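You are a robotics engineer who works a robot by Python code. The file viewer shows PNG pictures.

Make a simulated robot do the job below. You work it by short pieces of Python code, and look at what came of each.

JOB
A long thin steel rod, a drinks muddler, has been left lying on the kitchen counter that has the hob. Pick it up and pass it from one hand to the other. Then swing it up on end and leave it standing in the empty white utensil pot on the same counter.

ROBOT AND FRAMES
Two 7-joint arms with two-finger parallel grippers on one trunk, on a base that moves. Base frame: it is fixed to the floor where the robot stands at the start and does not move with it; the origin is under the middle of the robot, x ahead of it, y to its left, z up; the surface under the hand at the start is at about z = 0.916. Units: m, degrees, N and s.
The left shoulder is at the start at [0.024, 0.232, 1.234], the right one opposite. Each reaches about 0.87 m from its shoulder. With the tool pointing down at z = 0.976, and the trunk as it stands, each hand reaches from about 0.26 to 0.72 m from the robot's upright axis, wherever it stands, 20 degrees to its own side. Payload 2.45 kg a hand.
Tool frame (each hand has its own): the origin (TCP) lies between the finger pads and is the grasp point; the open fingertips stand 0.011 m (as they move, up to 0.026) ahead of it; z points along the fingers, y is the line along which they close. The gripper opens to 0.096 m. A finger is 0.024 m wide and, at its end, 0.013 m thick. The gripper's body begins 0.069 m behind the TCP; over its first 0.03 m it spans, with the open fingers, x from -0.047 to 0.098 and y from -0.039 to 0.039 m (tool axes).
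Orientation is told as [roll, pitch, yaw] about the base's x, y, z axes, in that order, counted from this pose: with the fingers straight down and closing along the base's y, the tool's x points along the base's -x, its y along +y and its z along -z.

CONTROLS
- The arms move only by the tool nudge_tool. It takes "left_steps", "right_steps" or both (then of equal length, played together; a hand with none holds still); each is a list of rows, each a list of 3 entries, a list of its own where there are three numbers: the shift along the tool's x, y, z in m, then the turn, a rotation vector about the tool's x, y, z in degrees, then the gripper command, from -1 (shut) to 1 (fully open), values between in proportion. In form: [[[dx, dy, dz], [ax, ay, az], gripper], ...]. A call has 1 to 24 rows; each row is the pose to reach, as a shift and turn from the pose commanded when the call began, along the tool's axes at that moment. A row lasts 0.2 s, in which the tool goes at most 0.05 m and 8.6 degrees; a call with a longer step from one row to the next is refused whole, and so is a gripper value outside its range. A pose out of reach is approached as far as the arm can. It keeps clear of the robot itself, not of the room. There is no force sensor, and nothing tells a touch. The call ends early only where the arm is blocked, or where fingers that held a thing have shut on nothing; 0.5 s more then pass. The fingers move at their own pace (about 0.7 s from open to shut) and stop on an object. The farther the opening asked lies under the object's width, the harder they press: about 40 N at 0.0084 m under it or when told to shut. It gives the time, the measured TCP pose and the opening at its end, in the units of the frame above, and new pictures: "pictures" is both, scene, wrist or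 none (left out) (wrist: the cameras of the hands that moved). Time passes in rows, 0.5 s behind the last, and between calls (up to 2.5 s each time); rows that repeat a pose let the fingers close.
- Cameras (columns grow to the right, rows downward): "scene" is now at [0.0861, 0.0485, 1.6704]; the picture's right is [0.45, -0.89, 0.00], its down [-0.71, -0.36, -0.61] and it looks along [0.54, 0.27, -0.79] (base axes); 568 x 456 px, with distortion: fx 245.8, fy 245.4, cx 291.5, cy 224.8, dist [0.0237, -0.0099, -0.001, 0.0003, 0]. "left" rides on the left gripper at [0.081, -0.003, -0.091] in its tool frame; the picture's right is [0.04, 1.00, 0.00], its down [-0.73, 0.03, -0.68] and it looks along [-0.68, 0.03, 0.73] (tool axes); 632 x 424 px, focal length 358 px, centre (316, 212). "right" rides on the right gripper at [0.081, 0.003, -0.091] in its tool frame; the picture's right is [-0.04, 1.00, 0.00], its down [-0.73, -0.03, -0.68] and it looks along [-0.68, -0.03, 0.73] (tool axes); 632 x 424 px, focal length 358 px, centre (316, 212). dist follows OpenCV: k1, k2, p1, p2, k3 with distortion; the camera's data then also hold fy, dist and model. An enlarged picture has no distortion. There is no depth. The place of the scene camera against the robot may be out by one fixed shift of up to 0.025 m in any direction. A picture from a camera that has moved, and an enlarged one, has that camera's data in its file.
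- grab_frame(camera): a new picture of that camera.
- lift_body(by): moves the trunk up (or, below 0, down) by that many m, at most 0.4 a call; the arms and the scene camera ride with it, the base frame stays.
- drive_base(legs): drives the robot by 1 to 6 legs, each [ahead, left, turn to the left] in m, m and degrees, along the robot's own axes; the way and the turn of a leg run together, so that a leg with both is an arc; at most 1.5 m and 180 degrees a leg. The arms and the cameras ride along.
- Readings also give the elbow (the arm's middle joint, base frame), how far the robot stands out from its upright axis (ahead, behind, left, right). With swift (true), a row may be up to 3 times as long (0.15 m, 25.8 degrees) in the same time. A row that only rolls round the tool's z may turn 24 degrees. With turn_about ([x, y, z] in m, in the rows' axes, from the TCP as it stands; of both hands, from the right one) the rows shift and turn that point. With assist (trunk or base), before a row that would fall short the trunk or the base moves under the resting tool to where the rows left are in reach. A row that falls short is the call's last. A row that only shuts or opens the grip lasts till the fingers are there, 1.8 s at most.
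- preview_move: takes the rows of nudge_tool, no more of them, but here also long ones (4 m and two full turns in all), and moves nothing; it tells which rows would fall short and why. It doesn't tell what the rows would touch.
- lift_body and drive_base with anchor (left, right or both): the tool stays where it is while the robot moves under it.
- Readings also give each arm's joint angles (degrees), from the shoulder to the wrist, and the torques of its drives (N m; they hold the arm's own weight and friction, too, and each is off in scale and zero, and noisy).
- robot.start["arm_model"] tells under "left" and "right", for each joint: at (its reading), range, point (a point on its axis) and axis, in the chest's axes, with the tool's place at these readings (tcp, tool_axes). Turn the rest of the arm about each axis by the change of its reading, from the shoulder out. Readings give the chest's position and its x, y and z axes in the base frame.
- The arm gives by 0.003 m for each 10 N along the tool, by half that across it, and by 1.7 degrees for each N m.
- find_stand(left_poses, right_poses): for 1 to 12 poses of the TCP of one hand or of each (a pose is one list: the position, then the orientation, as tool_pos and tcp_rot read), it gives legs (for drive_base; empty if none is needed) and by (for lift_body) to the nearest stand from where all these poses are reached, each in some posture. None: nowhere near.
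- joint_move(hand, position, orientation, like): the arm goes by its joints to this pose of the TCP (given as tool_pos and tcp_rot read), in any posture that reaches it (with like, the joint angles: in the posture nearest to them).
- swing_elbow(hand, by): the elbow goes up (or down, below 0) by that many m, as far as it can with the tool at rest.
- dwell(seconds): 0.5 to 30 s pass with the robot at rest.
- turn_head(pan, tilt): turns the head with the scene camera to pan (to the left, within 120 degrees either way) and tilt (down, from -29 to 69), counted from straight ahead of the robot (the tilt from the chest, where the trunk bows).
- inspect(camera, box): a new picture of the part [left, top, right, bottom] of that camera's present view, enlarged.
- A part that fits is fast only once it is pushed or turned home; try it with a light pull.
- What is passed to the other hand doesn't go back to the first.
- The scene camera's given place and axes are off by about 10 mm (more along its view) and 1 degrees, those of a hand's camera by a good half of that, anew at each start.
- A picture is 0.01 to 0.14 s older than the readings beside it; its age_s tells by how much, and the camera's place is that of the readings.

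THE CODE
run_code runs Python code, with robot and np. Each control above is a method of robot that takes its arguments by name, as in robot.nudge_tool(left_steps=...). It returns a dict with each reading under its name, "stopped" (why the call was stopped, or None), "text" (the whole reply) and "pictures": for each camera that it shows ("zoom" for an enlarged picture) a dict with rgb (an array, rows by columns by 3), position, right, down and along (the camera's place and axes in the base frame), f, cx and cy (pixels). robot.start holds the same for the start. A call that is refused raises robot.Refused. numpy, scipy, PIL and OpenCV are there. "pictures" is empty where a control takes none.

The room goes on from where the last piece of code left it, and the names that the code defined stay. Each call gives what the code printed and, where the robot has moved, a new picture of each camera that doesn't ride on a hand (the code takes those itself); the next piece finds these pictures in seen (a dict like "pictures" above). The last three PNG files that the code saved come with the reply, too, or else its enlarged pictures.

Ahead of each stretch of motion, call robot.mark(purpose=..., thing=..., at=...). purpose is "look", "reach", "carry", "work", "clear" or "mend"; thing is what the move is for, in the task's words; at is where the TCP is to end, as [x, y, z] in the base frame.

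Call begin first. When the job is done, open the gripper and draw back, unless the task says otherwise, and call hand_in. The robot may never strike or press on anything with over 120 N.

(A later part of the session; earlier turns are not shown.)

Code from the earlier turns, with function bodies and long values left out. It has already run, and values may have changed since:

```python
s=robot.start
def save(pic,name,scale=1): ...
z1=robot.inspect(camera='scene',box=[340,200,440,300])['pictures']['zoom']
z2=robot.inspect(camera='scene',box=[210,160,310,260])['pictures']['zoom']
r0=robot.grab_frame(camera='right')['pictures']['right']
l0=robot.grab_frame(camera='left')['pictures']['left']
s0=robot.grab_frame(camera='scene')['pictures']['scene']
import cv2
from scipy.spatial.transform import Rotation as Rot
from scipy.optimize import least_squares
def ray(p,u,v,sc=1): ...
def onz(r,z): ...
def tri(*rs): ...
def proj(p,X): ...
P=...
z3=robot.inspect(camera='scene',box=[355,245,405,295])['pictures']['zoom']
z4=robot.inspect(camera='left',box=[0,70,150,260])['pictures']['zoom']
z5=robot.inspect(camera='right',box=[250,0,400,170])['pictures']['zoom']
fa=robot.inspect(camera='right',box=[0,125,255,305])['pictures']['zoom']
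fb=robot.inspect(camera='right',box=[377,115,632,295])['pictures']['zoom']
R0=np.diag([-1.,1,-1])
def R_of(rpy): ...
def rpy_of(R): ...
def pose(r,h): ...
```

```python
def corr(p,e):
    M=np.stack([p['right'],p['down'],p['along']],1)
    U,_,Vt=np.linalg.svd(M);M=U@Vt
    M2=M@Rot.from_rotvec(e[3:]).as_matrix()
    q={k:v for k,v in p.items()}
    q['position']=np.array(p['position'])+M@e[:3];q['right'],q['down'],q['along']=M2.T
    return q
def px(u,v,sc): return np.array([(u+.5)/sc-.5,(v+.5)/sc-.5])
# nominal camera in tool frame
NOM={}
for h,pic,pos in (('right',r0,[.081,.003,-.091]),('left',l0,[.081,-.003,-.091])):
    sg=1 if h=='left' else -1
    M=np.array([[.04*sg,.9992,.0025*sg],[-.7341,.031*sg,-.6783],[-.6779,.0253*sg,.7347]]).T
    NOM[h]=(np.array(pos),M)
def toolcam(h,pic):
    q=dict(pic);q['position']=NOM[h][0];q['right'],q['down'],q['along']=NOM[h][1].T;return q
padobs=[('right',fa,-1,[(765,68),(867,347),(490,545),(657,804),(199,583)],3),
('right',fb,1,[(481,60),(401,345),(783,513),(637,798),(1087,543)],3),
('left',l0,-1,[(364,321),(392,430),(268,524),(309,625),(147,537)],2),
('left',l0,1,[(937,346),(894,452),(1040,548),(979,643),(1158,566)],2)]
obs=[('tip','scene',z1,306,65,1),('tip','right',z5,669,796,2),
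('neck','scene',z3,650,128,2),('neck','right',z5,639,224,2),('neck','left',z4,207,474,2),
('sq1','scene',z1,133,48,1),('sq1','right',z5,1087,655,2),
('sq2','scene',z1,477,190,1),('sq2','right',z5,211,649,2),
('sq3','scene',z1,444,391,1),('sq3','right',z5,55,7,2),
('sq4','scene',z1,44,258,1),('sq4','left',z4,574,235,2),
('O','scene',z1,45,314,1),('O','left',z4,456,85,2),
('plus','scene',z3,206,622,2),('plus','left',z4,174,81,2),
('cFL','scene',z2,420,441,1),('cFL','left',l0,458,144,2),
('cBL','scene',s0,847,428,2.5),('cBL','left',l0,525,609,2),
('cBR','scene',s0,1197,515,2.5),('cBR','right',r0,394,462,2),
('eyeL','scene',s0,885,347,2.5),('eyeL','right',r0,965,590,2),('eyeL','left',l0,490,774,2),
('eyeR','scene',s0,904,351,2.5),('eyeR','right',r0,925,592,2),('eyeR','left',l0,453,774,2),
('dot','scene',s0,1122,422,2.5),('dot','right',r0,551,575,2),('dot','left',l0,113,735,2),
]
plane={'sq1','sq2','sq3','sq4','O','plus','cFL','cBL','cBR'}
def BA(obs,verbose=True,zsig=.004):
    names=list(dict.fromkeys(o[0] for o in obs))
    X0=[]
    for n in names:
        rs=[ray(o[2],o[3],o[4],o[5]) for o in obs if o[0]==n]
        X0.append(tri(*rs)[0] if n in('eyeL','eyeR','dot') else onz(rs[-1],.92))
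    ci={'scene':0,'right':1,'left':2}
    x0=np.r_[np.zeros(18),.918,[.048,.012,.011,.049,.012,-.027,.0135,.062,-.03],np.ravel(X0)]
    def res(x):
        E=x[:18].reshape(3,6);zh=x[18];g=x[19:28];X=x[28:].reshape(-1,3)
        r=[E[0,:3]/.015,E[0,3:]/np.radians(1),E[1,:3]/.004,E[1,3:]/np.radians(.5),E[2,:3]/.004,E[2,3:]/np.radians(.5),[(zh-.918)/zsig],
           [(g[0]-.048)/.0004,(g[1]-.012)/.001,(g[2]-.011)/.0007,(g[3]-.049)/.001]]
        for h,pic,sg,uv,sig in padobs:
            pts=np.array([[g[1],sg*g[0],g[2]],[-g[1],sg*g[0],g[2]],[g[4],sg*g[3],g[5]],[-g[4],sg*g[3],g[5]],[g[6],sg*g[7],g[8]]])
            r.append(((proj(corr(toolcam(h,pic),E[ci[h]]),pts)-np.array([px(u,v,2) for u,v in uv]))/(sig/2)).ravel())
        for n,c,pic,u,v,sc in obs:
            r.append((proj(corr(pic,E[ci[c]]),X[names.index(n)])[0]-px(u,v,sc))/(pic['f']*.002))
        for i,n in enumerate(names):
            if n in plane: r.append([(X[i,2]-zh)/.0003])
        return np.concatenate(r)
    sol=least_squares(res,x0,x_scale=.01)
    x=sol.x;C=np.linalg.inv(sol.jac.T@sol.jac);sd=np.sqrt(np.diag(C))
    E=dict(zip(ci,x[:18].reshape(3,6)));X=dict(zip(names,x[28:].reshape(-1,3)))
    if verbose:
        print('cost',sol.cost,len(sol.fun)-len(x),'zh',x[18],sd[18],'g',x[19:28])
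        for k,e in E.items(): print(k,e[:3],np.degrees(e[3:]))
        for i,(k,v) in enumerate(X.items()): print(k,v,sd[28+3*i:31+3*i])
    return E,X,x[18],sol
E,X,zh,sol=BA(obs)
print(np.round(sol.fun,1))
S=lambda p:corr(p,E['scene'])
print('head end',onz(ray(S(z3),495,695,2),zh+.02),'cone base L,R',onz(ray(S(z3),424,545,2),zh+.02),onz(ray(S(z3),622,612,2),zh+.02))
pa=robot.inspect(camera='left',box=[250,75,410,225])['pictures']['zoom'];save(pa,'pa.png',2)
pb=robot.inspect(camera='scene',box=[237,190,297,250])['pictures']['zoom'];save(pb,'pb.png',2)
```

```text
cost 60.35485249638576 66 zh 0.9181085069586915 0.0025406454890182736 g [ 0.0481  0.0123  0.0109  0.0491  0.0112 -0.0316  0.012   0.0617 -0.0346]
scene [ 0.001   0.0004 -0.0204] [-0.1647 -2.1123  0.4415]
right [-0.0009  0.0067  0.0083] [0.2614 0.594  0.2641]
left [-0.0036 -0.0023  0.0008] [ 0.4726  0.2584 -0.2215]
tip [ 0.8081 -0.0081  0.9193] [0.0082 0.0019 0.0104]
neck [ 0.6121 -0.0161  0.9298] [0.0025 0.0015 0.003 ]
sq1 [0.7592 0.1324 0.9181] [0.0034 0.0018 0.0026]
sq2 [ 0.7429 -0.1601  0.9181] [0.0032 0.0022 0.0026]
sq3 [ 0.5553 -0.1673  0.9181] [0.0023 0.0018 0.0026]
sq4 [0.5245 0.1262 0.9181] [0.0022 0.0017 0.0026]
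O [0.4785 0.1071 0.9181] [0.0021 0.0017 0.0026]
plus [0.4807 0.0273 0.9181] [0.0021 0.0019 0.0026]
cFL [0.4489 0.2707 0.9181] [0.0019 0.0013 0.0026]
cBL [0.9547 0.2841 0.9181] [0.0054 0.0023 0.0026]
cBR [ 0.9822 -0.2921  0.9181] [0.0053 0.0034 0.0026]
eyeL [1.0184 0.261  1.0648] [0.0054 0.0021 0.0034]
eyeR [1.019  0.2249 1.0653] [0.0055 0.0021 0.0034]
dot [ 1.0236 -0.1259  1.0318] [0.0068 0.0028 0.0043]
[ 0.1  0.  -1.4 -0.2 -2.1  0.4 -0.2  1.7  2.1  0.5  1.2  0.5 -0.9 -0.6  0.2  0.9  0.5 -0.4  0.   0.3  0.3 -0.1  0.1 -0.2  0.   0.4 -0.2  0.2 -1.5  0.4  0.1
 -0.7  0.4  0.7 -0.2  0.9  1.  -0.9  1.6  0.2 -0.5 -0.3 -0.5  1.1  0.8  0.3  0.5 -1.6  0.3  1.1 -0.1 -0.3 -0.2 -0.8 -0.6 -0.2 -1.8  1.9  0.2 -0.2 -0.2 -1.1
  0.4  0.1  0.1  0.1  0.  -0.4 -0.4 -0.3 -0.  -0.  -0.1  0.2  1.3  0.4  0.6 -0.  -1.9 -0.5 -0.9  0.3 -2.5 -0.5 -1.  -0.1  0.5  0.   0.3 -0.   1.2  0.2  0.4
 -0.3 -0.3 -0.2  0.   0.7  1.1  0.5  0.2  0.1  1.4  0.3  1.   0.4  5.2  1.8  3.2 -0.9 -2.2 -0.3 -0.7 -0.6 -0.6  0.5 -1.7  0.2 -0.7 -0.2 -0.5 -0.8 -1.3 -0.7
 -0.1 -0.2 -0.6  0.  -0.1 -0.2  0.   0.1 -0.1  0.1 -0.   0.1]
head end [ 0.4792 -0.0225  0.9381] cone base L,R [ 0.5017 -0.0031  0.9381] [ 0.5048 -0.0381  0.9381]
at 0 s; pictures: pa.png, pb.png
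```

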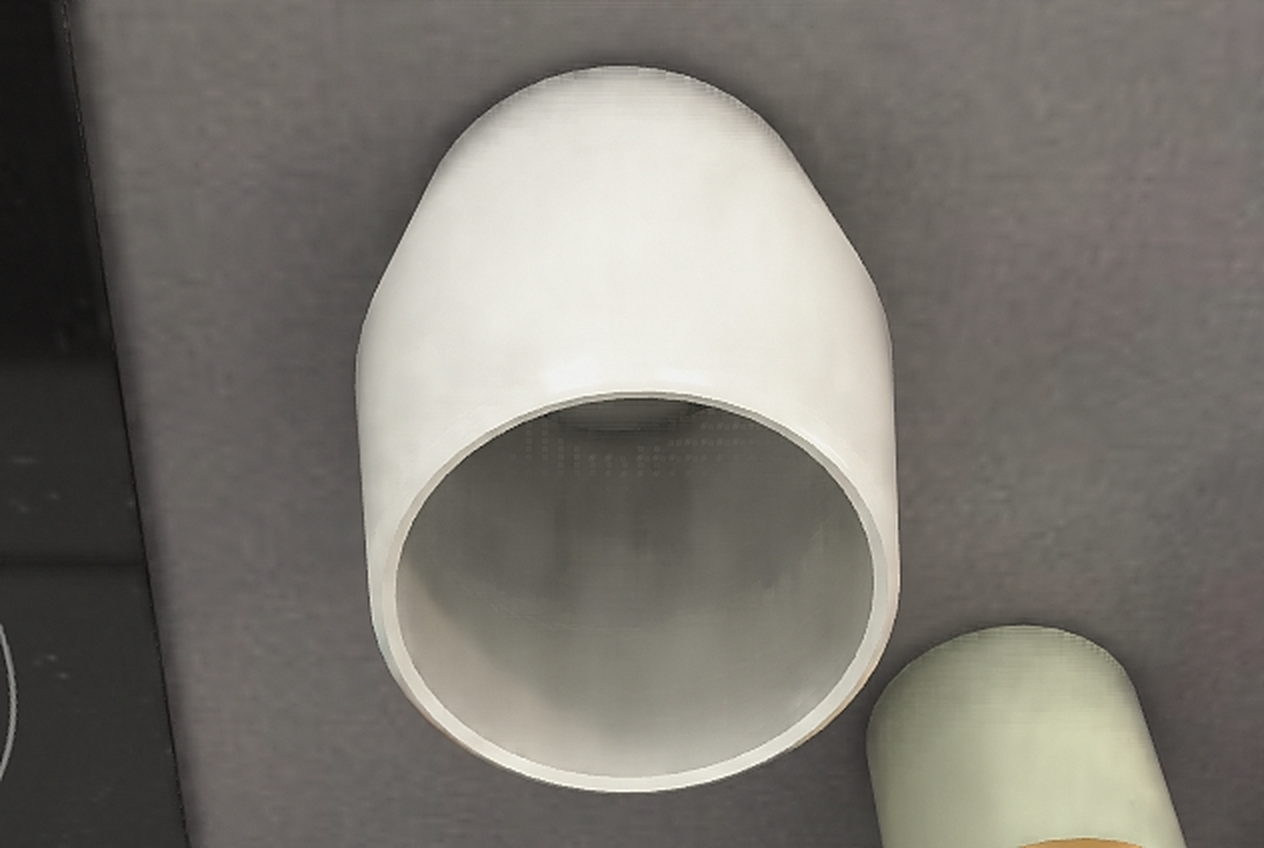

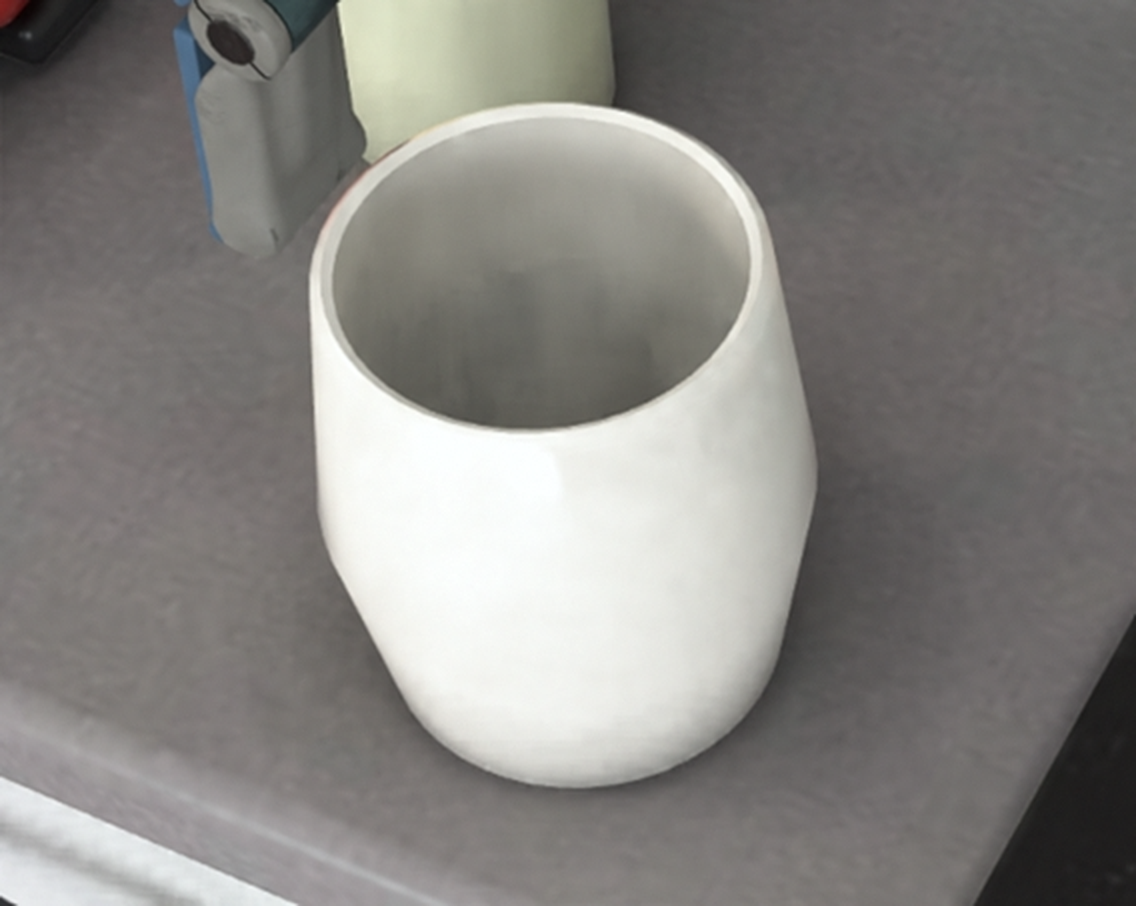

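```python
obs=[o for o in obs if o[0]!='cBL']
E,X,zh,sol=BA(obs)
L=lambda p:corr(p,E['left']);Rr=lambda p:corr(p,E['right'])
def circ(P):
    A=np.c_[2*P[:,:2],np.ones(len(P))];c=np.linalg.lstsq(A,(P[:,:2]**2).sum(1),rcond=None)[0]
    r=np.sqrt(c[2]+c[0]**2+c[1]**2);return c[:2],round(r,4),round(np.std(np.linalg.norm(P[:,:2]-c[:2],axis=1)),4)
rimL=[(397,590),(874,585),(635,398),(632,778),(460,467),(815,465),(465,722),(800,722)]
rimS=[(333,282),(751,258),(553,116),(530,428),(400,166),(700,165),(385,384),(690,377)]
for z in (1.02,1.04,1.05,1.06,1.07,1.08,1.1):
    print(z,circ(np.array([onz(ray(L(pa),u,v,2),z) for u,v in rimL])),circ(np.array([onz(ray(S(pb),u,v,2),z) for u,v in rimS])))
print('base',circ(np.array([onz(ray(L(pa),u,v,2),.918) for u,v in [(455,145),(500,101),(560,73),(620,66),(690,78),(740,105),(780,145)]])),
 circ(np.array([onz(ray(S(pb),u,v,2),.918) for u,v in [(420,722),(460,757),(520,782),(580,787),(650,776),(710,748),(760,697)]])))
# cabinet: corner at wall (900,92), front corner (800,220)
o,d=ray(S(s0),897,125,2.5);w=o+d*(1.03-o[0])/d[0];print('cab wall bottom',w)
print('front corner',onz(ray(S(s0),800,222,2.5),w[2]),onz(ray(S(s0),270,107,2.5),w[2]))
print('rod dia',np.linalg.norm(onz(ray(Rr(z5),629,300,2),.93)-onz(ray(Rr(z5),657,300,2),.93)),'neck',np.linalg.norm(onz(ray(Rr(z5),623,220,2),.93)-onz(ray(Rr(z5),656,220,2),.93)))
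```

```text
cost 58.32377747464644 64 zh 0.9180871326337705 0.0025430456550453234 g [ 0.0481  0.0123  0.0109  0.0491  0.0112 -0.0316  0.012   0.0616 -0.0346]
scene [ 0.0026  0.0031 -0.0213] [ 0.0042 -2.222   0.47  ]
right [-0.0009  0.0068  0.0083] [0.2841 0.5858 0.2692]
left [-0.0036 -0.0022  0.0008] [ 0.5312  0.2544 -0.2357]
tip [ 0.8076 -0.0081  0.9197] [0.0082 0.002  0.0104]
neck [ 0.6119 -0.0162  0.9297] [0.0025 0.0015 0.0032]
sq1 [0.7591 0.1324 0.9181] [0.0034 0.0019 0.0026]
sq2 [ 0.7427 -0.1601  0.9181] [0.0032 0.0022 0.0026]
sq3 [ 0.5551 -0.1673  0.918 ] [0.0023 0.0018 0.0026]
sq4 [0.5241 0.1261 0.9181] [0.0023 0.0017 0.0026]
O [0.4782 0.1071 0.9181] [0.0021 0.0017 0.0026]
plus [0.4803 0.0272 0.9181] [0.0021 0.0019 0.0026]
cFL [0.4486 0.2706 0.9181] [0.0019 0.0013 0.0026]
cBR [ 0.9818 -0.292   0.9181] [0.0053 0.0035 0.0026]
eyeL [1.0191 0.2611 1.0642] [0.0058 0.0022 0.0039]
eyeR [1.0197 0.225  1.0647] [0.0058 0.0021 0.0039]
dot [ 1.0241 -0.1262  1.0311] [0.0074 0.003  0.0049]
1.02 (array([0.5337, 0.3986]), np.float64(0.0495), np.float64(0.0003)) (array([0.542 , 0.4187]), np.float64(0.0501), np.float64(0.0007))
1.04 (array([0.5185, 0.3969]), np.float64(0.0466), np.float64(0.0003)) (array([0.5279, 0.4073]), np.float64(0.0486), np.float64(0.0006))
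1.05 (array([0.5109, 0.396 ]), np.float64(0.0452), np.float64(0.0003)) (array([0.5209, 0.4016]), np.float64(0.0478), np.float64(0.0006))
1.06 (array([0.5033, 0.3952]), np.float64(0.0437), np.float64(0.0003)) (array([0.5138, 0.3959]), np.float64(0.0471), np.float64(0.0006))
1.07 (array([0.4957, 0.3943]), np.float64(0.0422), np.float64(0.0003)) (array([0.5068, 0.3902]), np.float64(0.0463), np.float64(0.0006))
1.08 (array([0.488 , 0.3935]), np.float64(0.0408), np.float64(0.0003)) (array([0.4997, 0.3845]), np.float64(0.0456), np.float64(0.0006))
1.1 (array([0.4728, 0.3918]), np.float64(0.0379), np.float64(0.0002)) (array([0.4857, 0.373 ]), np.float64(0.0441), np.float64(0.0006))
base (array([0.5077, 0.3947]), np.float64(0.0465), np.float64(0.0001)) (array([0.5154, 0.4023]), np.float64(0.0511), np.float64(0.0002))
cab wall bottom [1.03   0.3008 1.3751]
front corner [0.7258 0.3073 1.3751] [0.7511 1.2075 1.3751]
rod dia 0.007935874111966968 neck 0.0090855011245104
at 0 s; pictures: none, as the robot has not moved
```

```python
for n,c,pic,u,v,sc in obs:
    print(n,c,np.round((proj(corr(pic,E[c]),X[n])[0]-px(u,v,sc))*sc,1))
AM=s['arm_model']
def chest(r): return np.array(r['chest position']),np.array(r['chest axes']).T
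def fk(h,q,r=s,full=False):
    m=AM[h];R=np.eye(3);t=np.zeros(3);pts=[]
    for i in range(7):
        a=np.array(m['axis'][i]);p_=np.array(m['point'][i]);pts.append(R@p_+t)
        Ri=Rot.from_rotvec(a/np.linalg.norm(a)*np.radians(q[i]-m['at'][i])).as_matrix()
        t=t+R@(p_-Ri@p_);R=R@Ri
    c,C=chest(r)
    T=c+C@(R@np.array(m['tcp'])+t);RR=C@R@np.array(m['tool_axes']).T
    if full: return T,RR,np.array([c+C@p_ for p_ in pts])
    return T,RR
for h in('left','right'):
    T,RR,pts=fk(h,s[h+'_joint angles'],full=True);print(T,rpy_of(RR));print(pts)
ca=robot.inspect(camera='scene',box=[320,110,500,250])['pictures']['zoom'];save(ca,'ca.png',2)
cb=robot.inspect(camera='scene',box=[280,220,500,360])['pictures']['zoom'];save(cb,'cb.png',2)
```

```text
tip scene [0.4 0.4]
tip right [0.6 0.2]
neck scene [-3.1 -3.4]
neck right [-1.1 -0.4]
neck left [ 0.1 -0. ]
sq1 scene [0.6 3.2]
sq1 right [1.7 2.4]
sq2 scene [ 0.1 -4.3]
sq2 right [-1.6 -3.5]
sq3 scene [ 1.  -5.8]
sq3 right [-1.5 -3.9]
sq4 scene [-0.4  1.2]
sq4 left [0.  0.9]
O scene [-0.1  2.6]
O left [0.7 1.4]
plus scene [-2.8 -2.9]
plus left [-0.8  0.1]
cFL scene [1.6 2.7]
cFL left [0.8 0.3]
cBR scene [0.7 6.4]
cBR right [2.7 4.6]
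eyeL scene [-1.2 -2.1]
eyeL right [-0.6 -0.9]
eyeL left [-0.6 -0.4]
eyeR scene [ 0.5 -1.5]
eyeR right [ 0.1 -0.9]
eyeR left [-0.1 -0.4]
dot scene [-1.1 -1.4]
dot right [-1.1 -0.2]
dot left [-0.2 -0.6]
[0.3543 0.3723 1.2739] [ 0.0835 -0.1763  0.0329]
[[0.0245 0.1604 1.234 ]
 [0.0245 0.2314 1.2339]
 [0.0292 0.3161 1.2922]
 [0.0686 0.5066 1.4365]
 [0.1669 0.4781 1.4636]
 [0.3537 0.372  1.4805]
 [0.3538 0.3721 1.4255]]
[ 0.5175 -0.0358  1.3623] [ 0.0221 -0.1038  0.0946]
[[ 0.0245 -0.1624  1.2339]
 [ 0.0245 -0.2334  1.234 ]
 [ 0.1104 -0.2418  1.29  ]
 [ 0.3122 -0.2313  1.4235]
 [ 0.39   -0.1837  1.4773]
 [ 0.5171 -0.0359  1.569 ]
 [ 0.5172 -0.0359  1.514 ]]
at 0 s; pictures: ca.png, cb.png
```

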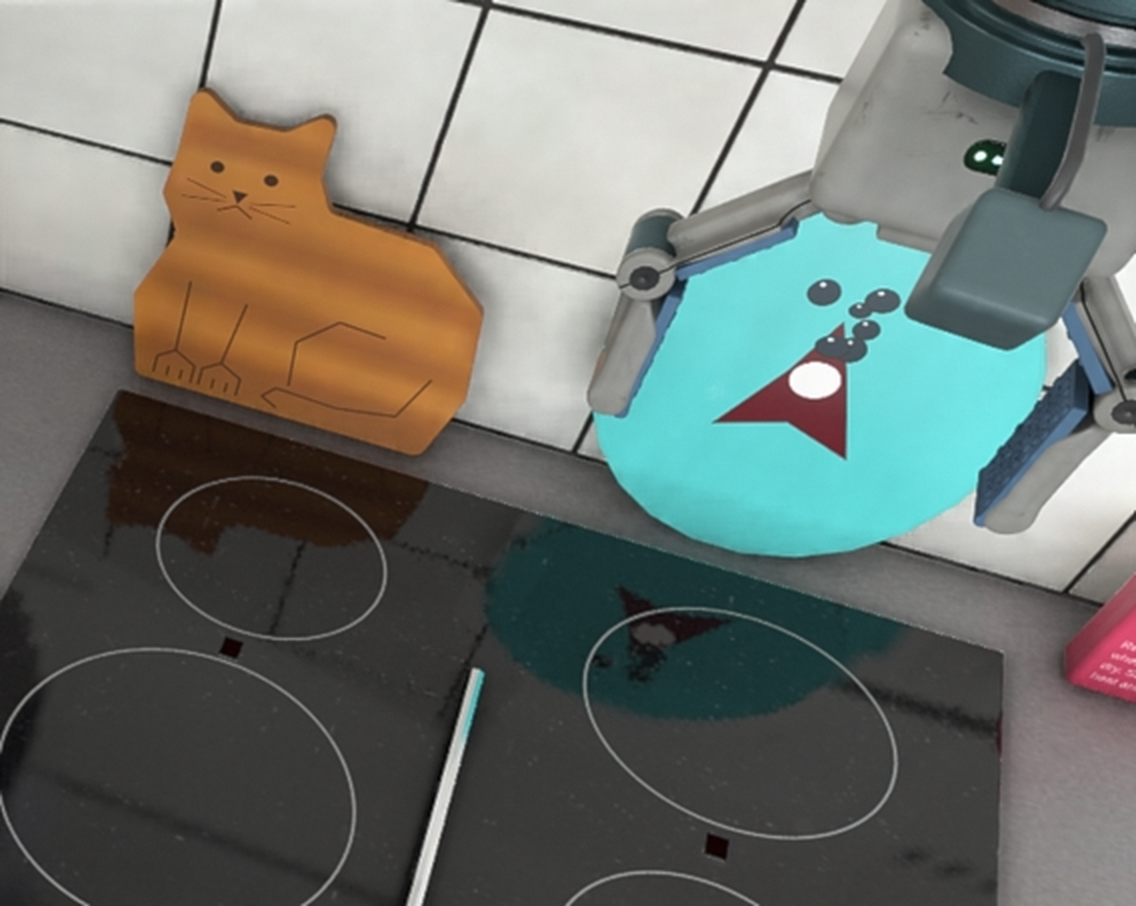

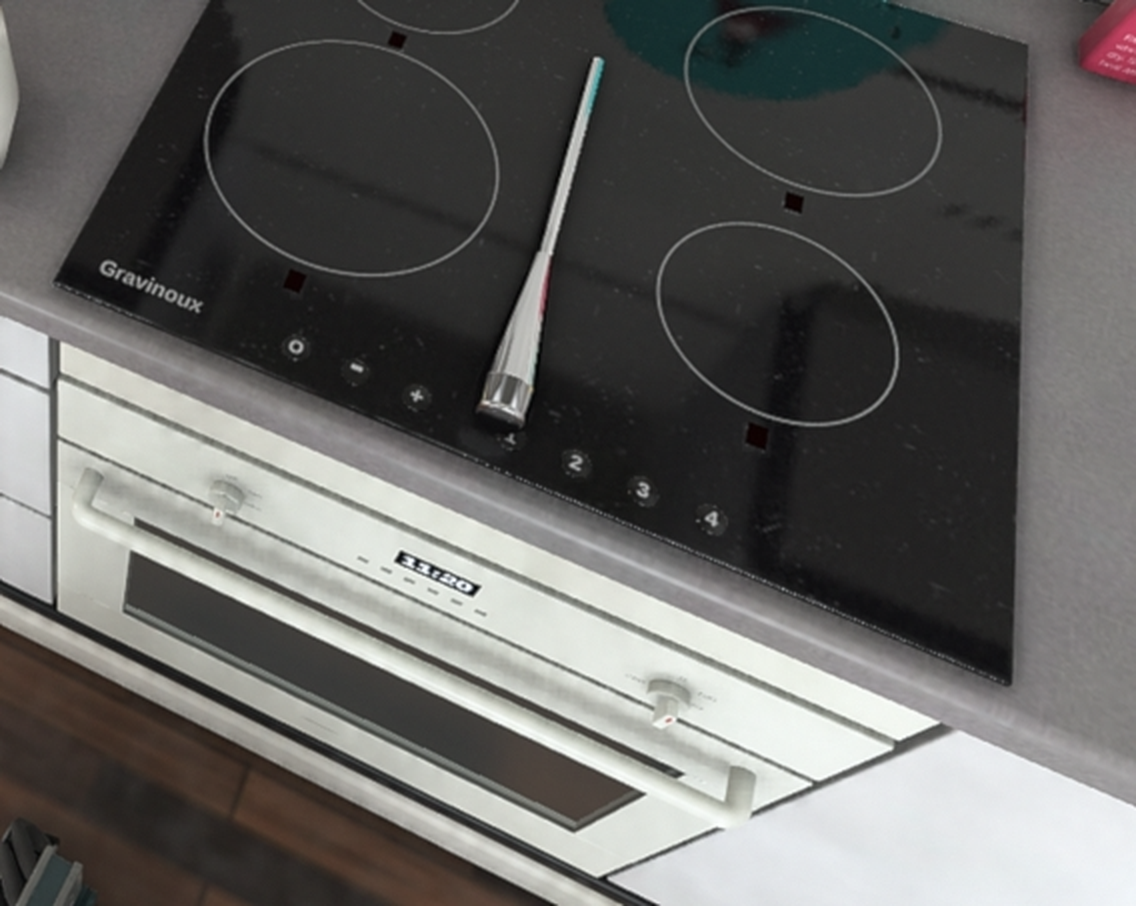

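```python
obs=[o for o in obs if o[2] is not s0 and not(o[0]=='cBR')]
obs+=[('cBR','scene',ca,1003,652,2),('cBR','right',fa,927,502,2),('cBL','scene',ca,119,390,2),('cBL','left',l0,525,609,2),
('eyeL','scene',ca,217,166,2),('eyeR','scene',ca,271,181,2),('dot','scene',ca,815,380,2)]
hing=[('right',s,1,ca,645,278,2),('right',s,-1,ca,1128,412,2),('left',s,-1,pb,230,42,2)]
def BA(obs,verbose=True,zsig=.004):
    names=list(dict.fromkeys(o[0] for o in obs))
    X0=[]
    for n in names:
        rs=[ray(corr(o[2],E[o[1]]),o[3],o[4],o[5]) for o in obs if o[0]==n]
        X0.append(tri(*rs)[0] if n not in plane else onz(rs[-1],.92))
    ci={'scene':0,'right':1,'left':2}
    x0=np.r_[np.zeros(18),.918,[.048,.012,.011,.049,.012,-.027,.0135,.062,-.03],np.ravel(X0)]
    def res(x):
        E=x[:18].reshape(3,6);zh=x[18];g=x[19:28];X=x[28:].reshape(-1,3)
        r=[E[0,:3]/.015,E[0,3:]/np.radians(1),E[1,:3]/.005,E[1,3:]/np.radians(.55),E[2,:3]/.005,E[2,3:]/np.radians(.55),[(zh-.918)/zsig],
           [(g[0]-.048)/.0004,(g[1]-.012)/.001,(g[2]-.011)/.0007,(g[3]-.049)/.001]]
        for h,pic,sg,uv,sig in padobs:
            pts=np.array([[g[1],sg*g[0],g[2]],[-g[1],sg*g[0],g[2]],[g[4],sg*g[3],g[5]],[-g[4],sg*g[3],g[5]],[g[6],sg*g[7],g[8]]])
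            r.append(((proj(corr(toolcam(h,pic),E[ci[h]]),pts)-np.array([px(u,v,2) for u,v in uv]))/(sig/2)).ravel())
        for h,rd,sg,pic,u,v,sc in hing:
            t,R=pose(rd,h);r.append((proj(corr(pic,E[0]),t+R@np.array([g[6],sg*g[7],g[8]]))[0]-px(u,v,sc))/(pic['f']*.004))
        for n,c,pic,u,v,sc in obs:
            r.append((proj(corr(pic,E[ci[c]]),X[names.index(n)])[0]-px(u,v,sc))/(pic['f']*.002))
        for i,n in enumerate(names):
            if n in plane: r.append([(X[i,2]-zh)/.0003])
        return np.concatenate(r)
    sol=least_squares(res,x0,x_scale=.01)
    x=sol.x;C=np.linalg.inv(sol.jac.T@sol.jac);sd=np.sqrt(np.diag(C))
    E2=dict(zip(ci,x[:18].reshape(3,6)));X=dict(zip(names,x[28:].reshape(-1,3)))
    if verbose:
        print('cost',sol.cost,len(sol.fun)-len(x),'zh',x[18],sd[18],'g',x[19:28])
        for k,e in E2.items(): print(k,e[:3],np.degrees(e[3:]))
        for i,(k,v) in enumerate(X.items()): print(k,v,sd[28+3*i:31+3*i])
    return E2,X,x[18],sol
E,X,zh,sol=BA(obs)
for z in (1.04,1.05,1.06):
    print(z,circ(np.array([onz(ray(L(pa),u,v,2),z) for u,v in rimL])),circ(np.array([onz(ray(S(pb),u,v,2),z) for u,v in rimS])))
print('base',circ(np.array([onz(ray(L(pa),u,v,2),.918) for u,v in [(455,145),(500,101),(560,73),(620,66),(690,78),(740,105),(780,145)]])),
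 circ(np.array([onz(ray(S(pb),u,v,2),.918) for u,v in [(420,722),(460,757),(520,782),(580,787),(650,776),(710,748),(760,697)]])))
print('head end',onz(ray(S(z3),495,695,2),zh+.018),'cone base L,R',onz(ray(S(z3),424,545,2),zh+.018),onz(ray(S(z3),622,612,2),zh+.018))
```

```text
cost 20.10188350465737 72 zh 0.9154327600006193 0.0023759153869439696 g [ 0.0481  0.0123  0.0108  0.0491  0.0113 -0.0316  0.0126  0.0612 -0.035 ]
scene [-0.0181  0.0033 -0.0032] [-0.3586 -0.7778 -0.647 ]
right [-0.0009  0.0065  0.0083] [0.1158 0.6047 0.3011]
left [-0.0039 -0.0024  0.0008] [ 0.4116  0.3733 -0.3   ]
tip [ 0.811  -0.0078  0.9176] [0.0077 0.0019 0.0095]
neck [ 0.6136 -0.0158  0.9294] [0.0025 0.0014 0.0029]
sq1 [0.7617 0.1329 0.9154] [0.0034 0.0018 0.0024]
sq2 [ 0.7469 -0.1606  0.9154] [0.0032 0.0021 0.0024]
sq3 [ 0.5577 -0.1676  0.9154] [0.0023 0.0017 0.0024]
sq4 [0.5267 0.1252 0.9154] [0.0023 0.0015 0.0024]
O [0.4806 0.1061 0.9155] [0.0021 0.0015 0.0024]
plus [0.483  0.0261 0.9154] [0.0021 0.0017 0.0024]
cFL [0.4504 0.2696 0.9154] [0.0019 0.0012 0.0024]
eyeL [1.0234 0.2632 1.0646] [0.0053 0.0021 0.0034]
eyeR [1.024  0.2263 1.065 ] [0.0053 0.002  0.0034]
dot [ 1.0271 -0.1252  1.0318] [0.0066 0.0027 0.0043]
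cBR [ 0.9819 -0.2958  0.9154] [0.0052 0.0033 0.0024]
cBL [0.9579 0.2847 0.9154] [0.0055 0.0023 0.0024]
1.04 (array([0.5192, 0.3975]), np.float64(0.0467), np.float64(0.0003)) (array([0.5188, 0.3988]), np.float64(0.0467), np.float64(0.0003))
1.05 (array([0.5116, 0.3966]), np.float64(0.0453), np.float64(0.0003)) (array([0.5117, 0.3935]), np.float64(0.046), np.float64(0.0003))
1.06 (array([0.5039, 0.3957]), np.float64(0.0438), np.float64(0.0003)) (array([0.5047, 0.3882]), np.float64(0.0453), np.float64(0.0003))
base (array([0.5085, 0.3953]), np.float64(0.0465), np.float64(0.0001)) (array([0.51 , 0.393]), np.float64(0.0497), np.float64(0.0001))
head end [ 0.4837 -0.022   0.9334] cone base L,R [ 0.5058 -0.0026  0.9334] [ 0.5095 -0.0375  0.9334]
at 0 s; pictures: none, as the robot has not moved
```

```python
def frame(z,x):
    z=np.array(z,float);z/=np.linalg.norm(z);x=np.array(x,float);x-=z*(x@z);x/=np.linalg.norm(x);return np.stack([x,np.cross(z,x),z],1)
def hd(a,el=0): a,el=np.radians([a,el]);return np.array([np.cos(a)*np.cos(el),np.sin(a)*np.cos(el),np.sin(el)])
def rows(P0,seq):
    t0,R_=P0
    return [[[float(v) for v in R_.T@(np.array(t)-t0)],[float(v) for v in Rot.from_matrix(R_.T@R).as_rotvec(degrees=True)],float(g)] for t,R,g in seq]
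def slerp(Ra,Rb,u): return Ra@Rot.from_rotvec(u*Rot.from_matrix(Ra.T@Rb).as_rotvec()).as_matrix()
def ik(h,q,t,R,r=s):
    q=np.array(q,float);lim=np.array(AM[h]['range'])
    def f(x):
        T,RR=fk(h,x,r);return np.r_[(T-t)*1000,Rot.from_matrix(R.T@RR).as_rotvec(degrees=True)*3,(x-q)*.03]
    so=least_squares(f,np.clip(q,lim[:,0]+.01,lim[:,1]-.01),bounds=(lim[:,0],lim[:,1]));return so.x,np.linalg.norm(so.fun[:6])
def follow(h,r,seq,n=8):
    q=r[h+'_joint angles'];t0,R_=pose(r,h)
    for t,R,g in seq:
        for u in np.linspace(0,1,n+1)[1:]:
            q,e=ik(h,q,t0+(np.array(t)-t0)*u,slerp(R_,R,u),r)
        print(h,np.round(q),round(e,1),'elbow',fk(h,q,r,True)[2][3]);t0,R_=np.array(t),R
for psi in (50,65,80):
    print('psi',psi)
    G=np.array([.569,-.018,.945]);H=np.array([.52,-.01,1.19])
    Lg=H-[0,0,.014]+hd(psi)*.12
    RL=frame(hd(psi-90),hd(psi));RP=frame(hd(0),[0,0,1])
    seqR=[(G+[0,0,.08],R_of([0,0,2.3]),.2),(G,R_of([0,0,2.3]),.2),(H,R_of([0,0,psi]),-1)]
    seqL=[(Lg-RL[:,2]*.1,RL,.3),(Lg,RL,.3),([.53,.25,1.29],frame(hd(-10),[0,0,1]),-1),([.51,.397,1.29],RP,-1),([.51,.397,1.125],RP,-1),([.40,.397,1.15],RP,.5)]
    print(robot.preview_move(right_steps=rows(pose(s,'right'),seqR))['text'])
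    print(robot.preview_move(left_steps=rows(pose(s,'left'),seqL))['text'])
    follow('right',s,seqR);follow('left',s,seqL)
```

```text
psi 50
every row is in reach
left hand would fall short: row 6 (row 6: joint 4 at its end (1 is at the shoulder); short by 0.02 m and 0.0 degrees; the last pose is in reach with the trunk moved by 0.05 m; with assist the robot looks for a place from which the rows are in reach)
right [  96.   10.  -99.   66.  -82.   84. -126.] 0.0 elbow [ 0.3669 -0.2624  1.2589]
right [  89.    9. -102.   64.  -86.   78. -127.] 0.0 elbow [ 0.3679 -0.256   1.2166]
right [ 109.   12.  -90.   73.  -74.   99. -167.] 0.0 elbow [ 0.3502 -0.273   1.3393]
left [-64. 118.  49. 128. -44. -30.  47.] 0.0 elbow [0.1964 0.5241 1.2932]
left [-66. 137.  50. 112. -42. -35.  55.] 0.0 elbow [0.2778 0.4485 1.3201]
left [-14. 147.   6. 135. -14. -53. -25.] 0.0 elbow [0.1309 0.4158 1.5049]
left [  0. 137. -16. 131. -24. -45. -25.] 0.0 elbow [0.0581 0.4716 1.4787]
left [-31. 122.  -8. 129. -39. -64. -32.] 0.0 elbow [0.1432 0.5258 1.3681]
left [-13. 131. -38. 144. -52. -76. -22.] 8.9 elbow [0.0992 0.5036 1.4316]
psi 65
right hand would fall short: row 3 (row 3: joint 7 at its end (1 is at the shoulder); short by 0.035 m and 9.0 degrees; another posture of the arm reaches the last pose; with assist the robot looks for a place from which the rows are in reach)
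left hand would fall short: row 1, 2, 3, 4, 6 (row 1: joint 4 at its end (1 is at the shoulder); short by 0.135 m and 65.0 degrees; the last pose is in reach with the trunk moved by 0.05 m; with assist the robot looks for a place from which the rows are in reach)
right [  96.   10.  -99.   66.  -82.   84. -126.] 0.0 elbow [ 0.3669 -0.2624  1.2589]
right [  89.    9. -102.   64.  -86.   78. -127.] 0.0 elbow [ 0.3679 -0.256   1.2166]
right [  97.   11.  -71.   78.  -90.  110. -172.] 20.8 elbow [ 0.3636 -0.2732  1.2808]
left [-55. 128.  37. 142. -25. -62.  35.] 0.0 elbow [0.2234 0.4916 1.3409]
left [-60. 141.  44. 124. -21. -57.  42.] 0.0 elbow [0.2797 0.4323 1.3489]
left [-14. 147.   6. 135. -14. -53. -25.] 0.0 elbow [0.1309 0.4158 1.5049]
left [  0. 137. -16. 131. -24. -45. -25.] 0.0 elbow [0.0581 0.4716 1.4787]
left [-31. 122.  -8. 129. -39. -64. -32.] 0.0 elbow [0.1432 0.5258 1.3681]
left [-13. 131. -38. 144. -52. -76. -22.] 8.9 elbow [0.0992 0.5036 1.4316]
psi 80
right hand would fall short: row 3 (row 3: joint 7 at its end (1 is at the shoulder); short by 0.079 m and 24.0 degrees; another posture of the arm reaches the last pose; with assist the robot looks for a place from which the rows are in reach)
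left hand would fall short: row 1, 2, 3, 4, 6 (row 1: joint 4 at its end (1 is at the shoulder); short by 0.14 m and 63.0 degrees; the last pose is in reach with the trunk moved by 0.05 m; with assist the robot looks for a place from which the rows are in reach)
right [  96.   10.  -99.   66.  -82.   84. -126.] 0.0 elbow [ 0.3669 -0.2624  1.2589]
right [  89.    9. -102.   64.  -86.   78. -127.] 0.0 elbow [ 0.3679 -0.256   1.2166]
right [  98.   14.  -73.   86.  -90.  106. -172.] 57.3 elbow [ 0.3608 -0.2873  1.286 ]
left [-64. 147.  45. 144. -11. -99.  35.] 27.9 elbow [0.3046 0.4004 1.3422]
left [-60. 147.  46. 131.  -5. -80.  36.] 0.0 elbow [0.2969 0.4001 1.3607]
left [-14. 147.   6. 135. -14. -53. -25.] 0.0 elbow [0.1309 0.4158 1.5049]
left [  0. 137. -16. 131. -24. -45. -25.] 0.0 elbow [0.0581 0.4716 1.4787]
left [-31. 122.  -8. 129. -39. -64. -32.] 0.0 elbow [0.1432 0.5258 1.3681]
left [-13. 131. -38. 144. -52. -76. -22.] 8.9 elbow [0.0992 0.5036 1.4316]
at 0 s; pictures: scene
```

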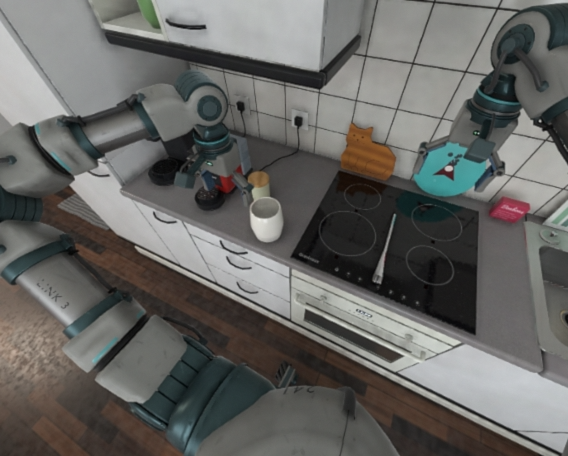

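```python
def margin(h,q): lim=np.array(AM[h]['range']);return float(np.min(np.minimum(q-lim[:,0],lim[:,1]-q)))
def follow2(h,q,P0,seq,n=5,r=s,pr=True):
    t0,R_=P0;mm=999;out=[]
    for t,R,g in seq:
        for u in np.linspace(0,1,n+1)[1:]:
            q,e=ik(h,q,t0+(np.array(t)-t0)*u,slerp(R_,R,u),r);mm=min(mm,margin(h,q))
        out.append(q);t0,R_=np.array(t),R
        if pr: print('   ',np.round(q),round(e,1),'elbow',np.round(fk(h,q,r,True)[2][3],2))
    return mm,out
psi=50;H=np.array([.56,.05,1.17]);Lg=H-[0,0,.016]+hd(psi)*.125
RL=frame(hd(psi-90),hd(psi));RP=frame(hd(-20),[0,0,1]);pot=np.array([.515,.397,0])
seqR=[(G+[0,0,.08],R_of([0,0,2.3]),.2),(G,R_of([0,0,2.3]),.2),(H,R_of([0,0,psi]),-1)]
seqL=[(Lg-RL[:,2]*.1,RL,.3),(Lg,RL,.3),([.58,.27,1.29],frame(hd(-30),[0,0,1]),-1),(pot+[0,0,1.29],RP,-1),(pot+[0,0,1.13],RP,-1),(pot+[0,0,1.15]-RP[:,2]*.11,RP,.5)]
follow('right',s,seqR);follow('left',s,seqL)
print(robot.preview_move(right_steps=rows(pose(s,'right'),seqR))['text'])
print(robot.preview_move(left_steps=rows(pose(s,'left'),seqL))['text'])
for seed in ([20,50,0,110,90,-20,0],[20,50,0,110,-90,20,150],[20,50,0,110,0,20,0],[20,50,0,110,0,-20,0],[50,60,-30,110,100,-20,0],[50,60,-30,110,100,20,-90],[30,30,0,100,140,-20,-90]):
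    q,e=ik('left',seed,seqL[0][0],seqL[0][1]);print(np.round(q),round(e,1))
    print(follow2('left',q,seqL[0][:2],seqL[1:])[0])
```

```text
right [  96.   10.  -99.   66.  -82.   84. -126.] 0.0 elbow [ 0.3669 -0.2624  1.2589]
right [  89.    9. -102.   64.  -86.   78. -127.] 0.0 elbow [ 0.3679 -0.256   1.2166]
right [ 100.   -2.  -78.   54.  -90.  104. -172.] 5.6 elbow [ 0.361  -0.1916  1.2954]
left [-66. 115.  48. 115. -74. -24.  75.] 0.1 elbow [0.1836 0.5337 1.2791]
left [-66. 136.  43. 101. -65. -32.  80.] 0.0 elbow [0.2727 0.4561 1.3152]
left [-21. 136.   6. 115. -63. -34.   6.] 0.0 elbow [0.1447 0.4689 1.4528]
left [  4. 128. -21. 120. -73. -31.  11.] 0.0 elbow [0.0426 0.5074 1.4394]
left [-20. 112. -15. 118. -75. -42.  -9.] 0.0 elbow [0.0945 0.5526 1.3371]
left [ -1. 127. -49. 128. -85. -60.   3.] 0.0 elbow [0.052  0.5191 1.4215]
right hand would fall short: row 3 (row 3: joint 7 at its end (1 is at the shoulder); short by 0.007 m and 2.0 degrees; another posture of the arm reaches the last pose; with assist the robot looks for a place from which the rows are in reach)
every row is in reach
[ 46.  66. -49. 115.  49.  -6. -65.] 0.1
    [ 57.  49. -57. 101.  49. -10. -69.] 0.0 elbow [0.24 0.47 1.11]
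    [  93.   75.  -82.  115.   42.  -14. -128.] 0.0 elbow [0.14 0.55 1.24]
    [  94.   95.  -82.  120.   62.  -11. -148.] 0.0 elbow [0.03 0.58 1.24]
    [ 132.   95. -147.  118.  -76.  -14.  -24.] 0.1 elbow [0.03 0.57 1.21]
    [  91.  114. -106.  128. -121.  -14.   20.] 0.0 elbow [-0.09  0.56  1.22]
2.842170943040401e-14
[  32.   58.  -31.  115. -109.   15.   86.] 0.1
    [  45.   41.  -37.  101. -116.   21.   85.] 0.0 elbow [0.23 0.44 1.05]
    [  65.   71.  -49.  115. -123.   21.   30.] 0.0 elbow [0.15 0.55 1.19]
    [  60.   96.  -51.  120. -128.    8.   45.] 0.0 elbow [0.02 0.58 1.26]
    [ 139.  100. -147.  118. -164.    1.   63.] 18.8 elbow [0.01 0.57 1.18]
    [ 110.  117. -118.  128. -164.   -8.   60.] 0.0 elbow [-0.1   0.55  1.18]
2.842170943040401e-14
[ 55.  68. -61. 115.   1.  -4. -15.] 0.1
    [ 68.  53. -72. 101.   3.  -6. -17.] 0.0 elbow [0.24 0.49 1.15]
    [ 129.   72. -124.  115.   -5.  -10.  -74.] 0.0 elbow [0.14 0.55 1.3 ]
    [ 152.   97. -137.  120.   70.  -17. -159.] 0.0 elbow [0.03 0.57 1.2 ]
    [ 132.   95. -147.  118.  -76.  -14.  -24.] 0.1 elbow [0.03 0.57 1.21]
    [  91.  114. -106.  128. -121.  -14.   20.] 0.0 elbow [-0.09  0.56  1.22]
2.842170943040401e-14
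[ 55.  68. -61. 115.   1.  -4. -15.] 0.1
    [ 68.  53. -72. 101.   3.  -6. -17.] 0.0 elbow [0.24 0.49 1.15]
    [ 129.   72. -124.  115.   -5.  -10.  -74.] 0.0 elbow [0.14 0.55 1.3 ]
    [ 152.   97. -137.  120.   70.  -17. -159.] 0.0 elbow [0.03 0.57 1.2 ]
    [ 132.   95. -147.  118.  -76.  -14.  -24.] 0.1 elbow [0.03 0.57 1.21]
    [  91.  114. -106.  128. -121.  -14.   20.] 0.0 elbow [-0.09  0.56  1.22]
2.842170943040401e-14
[ 47.  66. -51. 115.  44.  -5. -60.] 0.0
    [ 59.  50. -59. 101.  44.  -9. -63.] 0.0 elbow [0.24 0.48 1.12]
    [  99.   75.  -89.  115.   37.  -13. -123.] 0.0 elbow [0.14 0.55 1.25]
    [ 102.   95.  -90.  120.   63.  -11. -149.] 0.0 elbow [0.03 0.58 1.23]
    [ 132.   95. -147.  118.  -76.  -14.  -24.] 0.1 elbow [0.03 0.57 1.21]
    [  91.  114. -106.  128. -121.  -14.   20.] 0.0 elbow [-0.09  0.56  1.22]
2.842170943040401e-14
[ 36.  61. -36. 115.  69. -12. -89.] 0.1
    [ 47.  43. -41. 101.  63. -19. -92.] 0.0 elbow [0.23 0.45 1.07]
    [  69.   72.  -54.  115.   55.  -20. -147.] 0.0 elbow [0.15 0.55 1.2 ]
    [  65.   96.  -55.  120.   54.   -8. -138.] 0.0 elbow [0.02 0.58 1.25]
    [ 132.   95. -147.  118.  -76.  -14.  -24.] 0.1 elbow [0.03 0.57 1.21]
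    [  91.  114. -106.  128. -121.  -14.   20.] 0.0 elbow [-0.09  0.56  1.22]
2.842170943040401e-14
[  24.   45.  -14.  115.   74.  -30. -106.] 0.1
    [  38.   32.  -23.  101.   65.  -32. -107.] 0.0 elbow [0.23 0.4  1.01]
    [  51.   64.  -30.  115.   62.  -29. -160.] 0.0 elbow [0.17 0.53 1.15]
    [  50.   97.  -43.  120.   44.   -6. -126.] 0.1 elbow [0.02 0.57 1.27]
    [ 132.   95. -147.  118.  -76.  -14.  -24.] 0.1 elbow [0.03 0.57 1.21]
    [  91.  114. -106.  128. -121.  -14.   20.] 0.0 elbow [-0.09  0.56  1.22]
2.842170943040401e-14
at 0 s; pictures: scene
```

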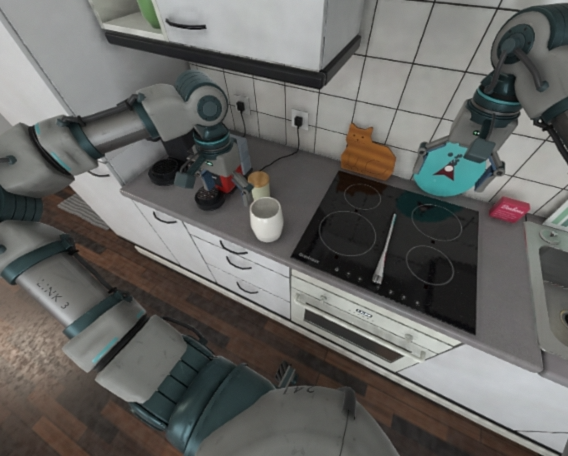

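```python
for psi,H in ((45,[.53,0,1.23]),(50,[.52,-.02,1.23]),(48,[.50,0.0,1.22]),(50,[.49,0.01,1.20]),(54,[.48,0.0,1.2])):
    H=np.array(H);print(psi,H)
    Lg=H-[0,0,.018]+hd(psi)*.125
    RL=frame(hd(psi-90),hd(psi));RP=frame(hd(-20),[0,0,1])
    seqR=[(G+[0,0,.08],R_of([0,0,2.3]),.2),(G,R_of([0,0,2.3]),.2),(H,R_of([0,0,psi]),-1),(H+[0,0,.06],R_of([0,0,psi]),-1)]
    pre=Lg-RL[:,2]*.09;t0,R_=pose(s,'left')
    seqL=[(t0+(pre-t0)*u,slerp(R_,RL,u),.3) for u in (.25,.5,.75,1)]+[(Lg,RL,.3),([.57,.25,1.29],frame(hd(-30),[0,0,1]),-1),(pot+[0,0,1.29],RP,-1),(pot+[0,0,1.13],RP,-1),(pot+[0,0,1.15]-RP[:,2]*.11,RP,.5)]
    follow2('right',s['right_joint angles'],pose(s,'right'),seqR);print();follow2('left',s['left_joint angles'],pose(s,'left'),seqL)
    print(robot.preview_move(right_steps=rows(pose(s,'right'),seqR))['text'])
    print(robot.preview_move(left_steps=rows(pose(s,'left'),seqL))['text'])
```

```text
45 [0.53 0.   1.23]
    [  96.   10.  -99.   66.  -82.   84. -126.] 0.0 elbow [ 0.37 -0.26  1.26]
    [  89.    9. -102.   64.  -86.   78. -127.] 0.0 elbow [ 0.37 -0.26  1.22]
    [ 112.    7.  -88.   64.  -73.  103. -166.] 0.0 elbow [ 0.35 -0.25  1.36]
    [ 117.    4.  -86.   54.  -71.  109. -171.] 0.0 elbow [ 0.33 -0.22  1.39]

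    [ -5. 123.  31. 124. 107. -73.  23.] 0.0 elbow [0.07 0.51 1.43]
    [-12. 120.  32. 136.  71. -53.  23.] 0.0 elbow [0.09 0.52 1.41]
    [-34. 115.  38. 136.  21. -36.  26.] 0.0 elbow [0.14 0.53 1.35]
    [-66. 118.  58. 119. -58. -17.  63.] 0.1 elbow [0.2  0.52 1.29]
    [-66. 135.  55. 106. -56. -23.  69.] 0.0 elbow [0.27 0.46 1.32]
    [-20. 136.   8. 119. -56. -34.  -0.] 0.0 elbow [0.14 0.47 1.45]
    [  6. 125. -20. 120. -73. -28.   9.] 0.0 elbow [0.04 0.52 1.43]
    [-17. 108. -15. 118. -76. -38. -11.] 0.0 elbow [0.08 0.56 1.32]
    [  1. 126. -50. 128. -86. -58.   3.] 0.0 elbow [0.05 0.52 1.42]
every row is in reach
every row is in reach
50 [ 0.52 -0.02  1.23]
    [  96.   10.  -99.   66.  -82.   84. -126.] 0.0 elbow [ 0.37 -0.26  1.26]
    [  89.    9. -102.   64.  -86.   78. -127.] 0.0 elbow [ 0.37 -0.26  1.22]
    [ 112.   12.  -88.   70.  -73.  103. -169.] 0.0 elbow [ 0.34 -0.27  1.36]
    [ 113.    8.  -79.   61.  -77.  113. -172.] 0.0 elbow [ 0.34 -0.25  1.37]

    [ -5. 124.  31. 125. 107. -74.  25.] 0.0 elbow [0.07 0.51 1.44]
    [-12. 123.  33. 139.  71. -56.  29.] 0.0 elbow [0.09 0.51 1.43]
    [-32. 120.  37. 141.  20. -45.  33.] 0.0 elbow [0.15 0.52 1.38]
    [-61. 120.  53. 127. -34. -28.  41.] 0.0 elbow [0.2  0.52 1.31]
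    [-66. 135.  57. 112. -33. -29.  47.] 0.0 elbow [0.27 0.45 1.32]
    [-23. 128.  15. 119. -52. -27. -10.] 0.0 elbow [0.14 0.5  1.42]
    [ 16. 112. -20. 120. -68. -14.  -5.] 0.0 elbow [0.02 0.55 1.36]
    [  5.  96. -27. 118. -77. -24. -17.] 0.0 elbow [0.05 0.57 1.26]
    [ 12. 121. -55. 128. -89. -50.   2.] 0.0 elbow [0.01 0.54 1.39]
every row is in reach
every row is in reach
48 [0.5  0.   1.22]
    [  96.   10.  -99.   66.  -82.   84. -126.] 0.0 elbow [ 0.37 -0.26  1.26]
    [  89.    9. -102.   64.  -86.   78. -127.] 0.0 elbow [ 0.37 -0.26  1.22]
    [ 111.   11.  -87.   74.  -72.  101. -163.] 0.0 elbow [ 0.35 -0.27  1.35]
    [ 116.    8.  -85.   66.  -70.  107. -166.] 0.0 elbow [ 0.33 -0.25  1.38]

    [ -4. 123.  30. 126. 107. -74.  24.] 0.0 elbow [0.07 0.51 1.43]
    [-10. 119.  31. 140.  70. -56.  26.] 0.0 elbow [0.08 0.52 1.41]
    [-30. 114.  34. 142.  20. -42.  28.] 0.0 elbow [0.13 0.54 1.35]
    [-65. 113.  56. 128. -41. -22.  44.] 0.0 elbow [0.18 0.54 1.28]
    [-66. 131.  55. 115. -41. -28.  51.] 0.0 elbow [0.26 0.47 1.31]
    [-22. 129.  13. 119. -53. -28.  -8.] 0.0 elbow [0.14 0.49 1.43]
    [ 14. 115. -20. 120. -70. -17.  -2.] 0.0 elbow [0.02 0.55 1.37]
    [  1.  97. -24. 118. -77. -26. -16.] 0.0 elbow [0.05 0.57 1.26]
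    [ 10. 122. -54. 128. -88. -51.   2.] 0.0 elbow [0.02 0.54 1.4 ]
every row is in reach
every row is in reach
50 [0.49 0.01 1.2 ]
    [  96.   10.  -99.   66.  -82.   84. -126.] 0.0 elbow [ 0.37 -0.26  1.26]
    [  89.    9. -102.   64.  -86.   78. -127.] 0.0 elbow [ 0.37 -0.26  1.22]
    [ 110.   11.  -88.   78.  -73.   99. -162.] 0.0 elbow [ 0.35 -0.27  1.35]
    [ 115.    9.  -86.   70.  -70.  105. -165.] 0.0 elbow [ 0.34 -0.25  1.37]

    [ -3. 122.  29. 127. 106. -75.  25.] 0.0 elbow [0.07 0.51 1.43]
    [ -9. 118.  29. 142.  69. -58.  27.] 0.0 elbow [0.08 0.53 1.4 ]
    [-33. 110.  36. 144.  19. -44.  24.] 4.2 elbow [0.12 0.55 1.33]
    [-64. 111.  51. 131. -43. -26.  42.] 0.0 elbow [0.17 0.54 1.28]
    [-66. 129.  52. 118. -41. -32.  50.] 0.0 elbow [0.25 0.48 1.31]
    [-22. 129.  13. 119. -53. -28.  -8.] 0.0 elbow [0.14 0.49 1.43]
    [ 14. 115. -20. 120. -70. -16.  -2.] 0.0 elbow [0.02 0.55 1.37]
    [  1.  97. -24. 118. -77. -26. -16.] 0.0 elbow [0.05 0.57 1.26]
    [ 10. 122. -54. 128. -89. -51.   2.] 0.0 elbow [0.02 0.54 1.4 ]
every row is in reach
left hand would fall short: row 3, 4 (row 3: joint 4 at its end (1 is at the shoulder); short by 0.052 m and 28.0 degrees; another posture of the arm reaches the last pose; with assist the robot looks for a place from which the rows are in reach)
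54 [0.48 0.   1.2 ]
    [  96.   10.  -99.   66.  -82.   84. -126.] 0.0 elbow [ 0.37 -0.26  1.26]
    [  89.    9. -102.   64.  -86.   78. -127.] 0.0 elbow [ 0.37 -0.26  1.22]
    [ 110.   13.  -88.   81.  -73.   99. -164.] 0.0 elbow [ 0.35 -0.28  1.35]
    [ 115.   11.  -85.   75.  -69.  105. -167.] 0.0 elbow [ 0.34 -0.27  1.38]

    [ -3. 123.  30. 128. 106. -75.  26.] 0.0 elbow [0.06 0.51 1.43]
    [ -9. 120.  30. 144.  69. -60.  31.] 0.0 elbow [0.08 0.52 1.41]
    [-36. 111.  42. 144.  28. -47.  20.] 21.2 elbow [0.13 0.55 1.33]
    [-64. 112.  51. 138. -32. -35.  31.] 0.0 elbow [0.17 0.54 1.28]
    [-66. 130.  53. 124. -31. -39.  40.] 0.0 elbow [0.25 0.48 1.31]
    [-24. 125.  18. 119. -50. -25. -14.] 0.0 elbow [0.14 0.51 1.41]
    [ 19. 109. -21. 120. -62. -11. -12.] 0.0 elbow [0.02 0.56 1.34]
    [ 12.  95. -33. 118. -78. -23. -17.] 0.0 elbow [0.05 0.57 1.25]
    [ 16. 120. -57. 128. -90. -47.   2.] 0.0 elbow [0.   0.54 1.38]
every row is in reach
left hand would fall short: row 3, 4, 5 (row 3: joint 4 at its end (1 is at the shoulder); short by 0.066 m and 35.0 degrees; another posture of the arm reaches the last pose; with assist the robot looks for a place from which the rows are in reach)
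at 0 s; pictures: scene
```

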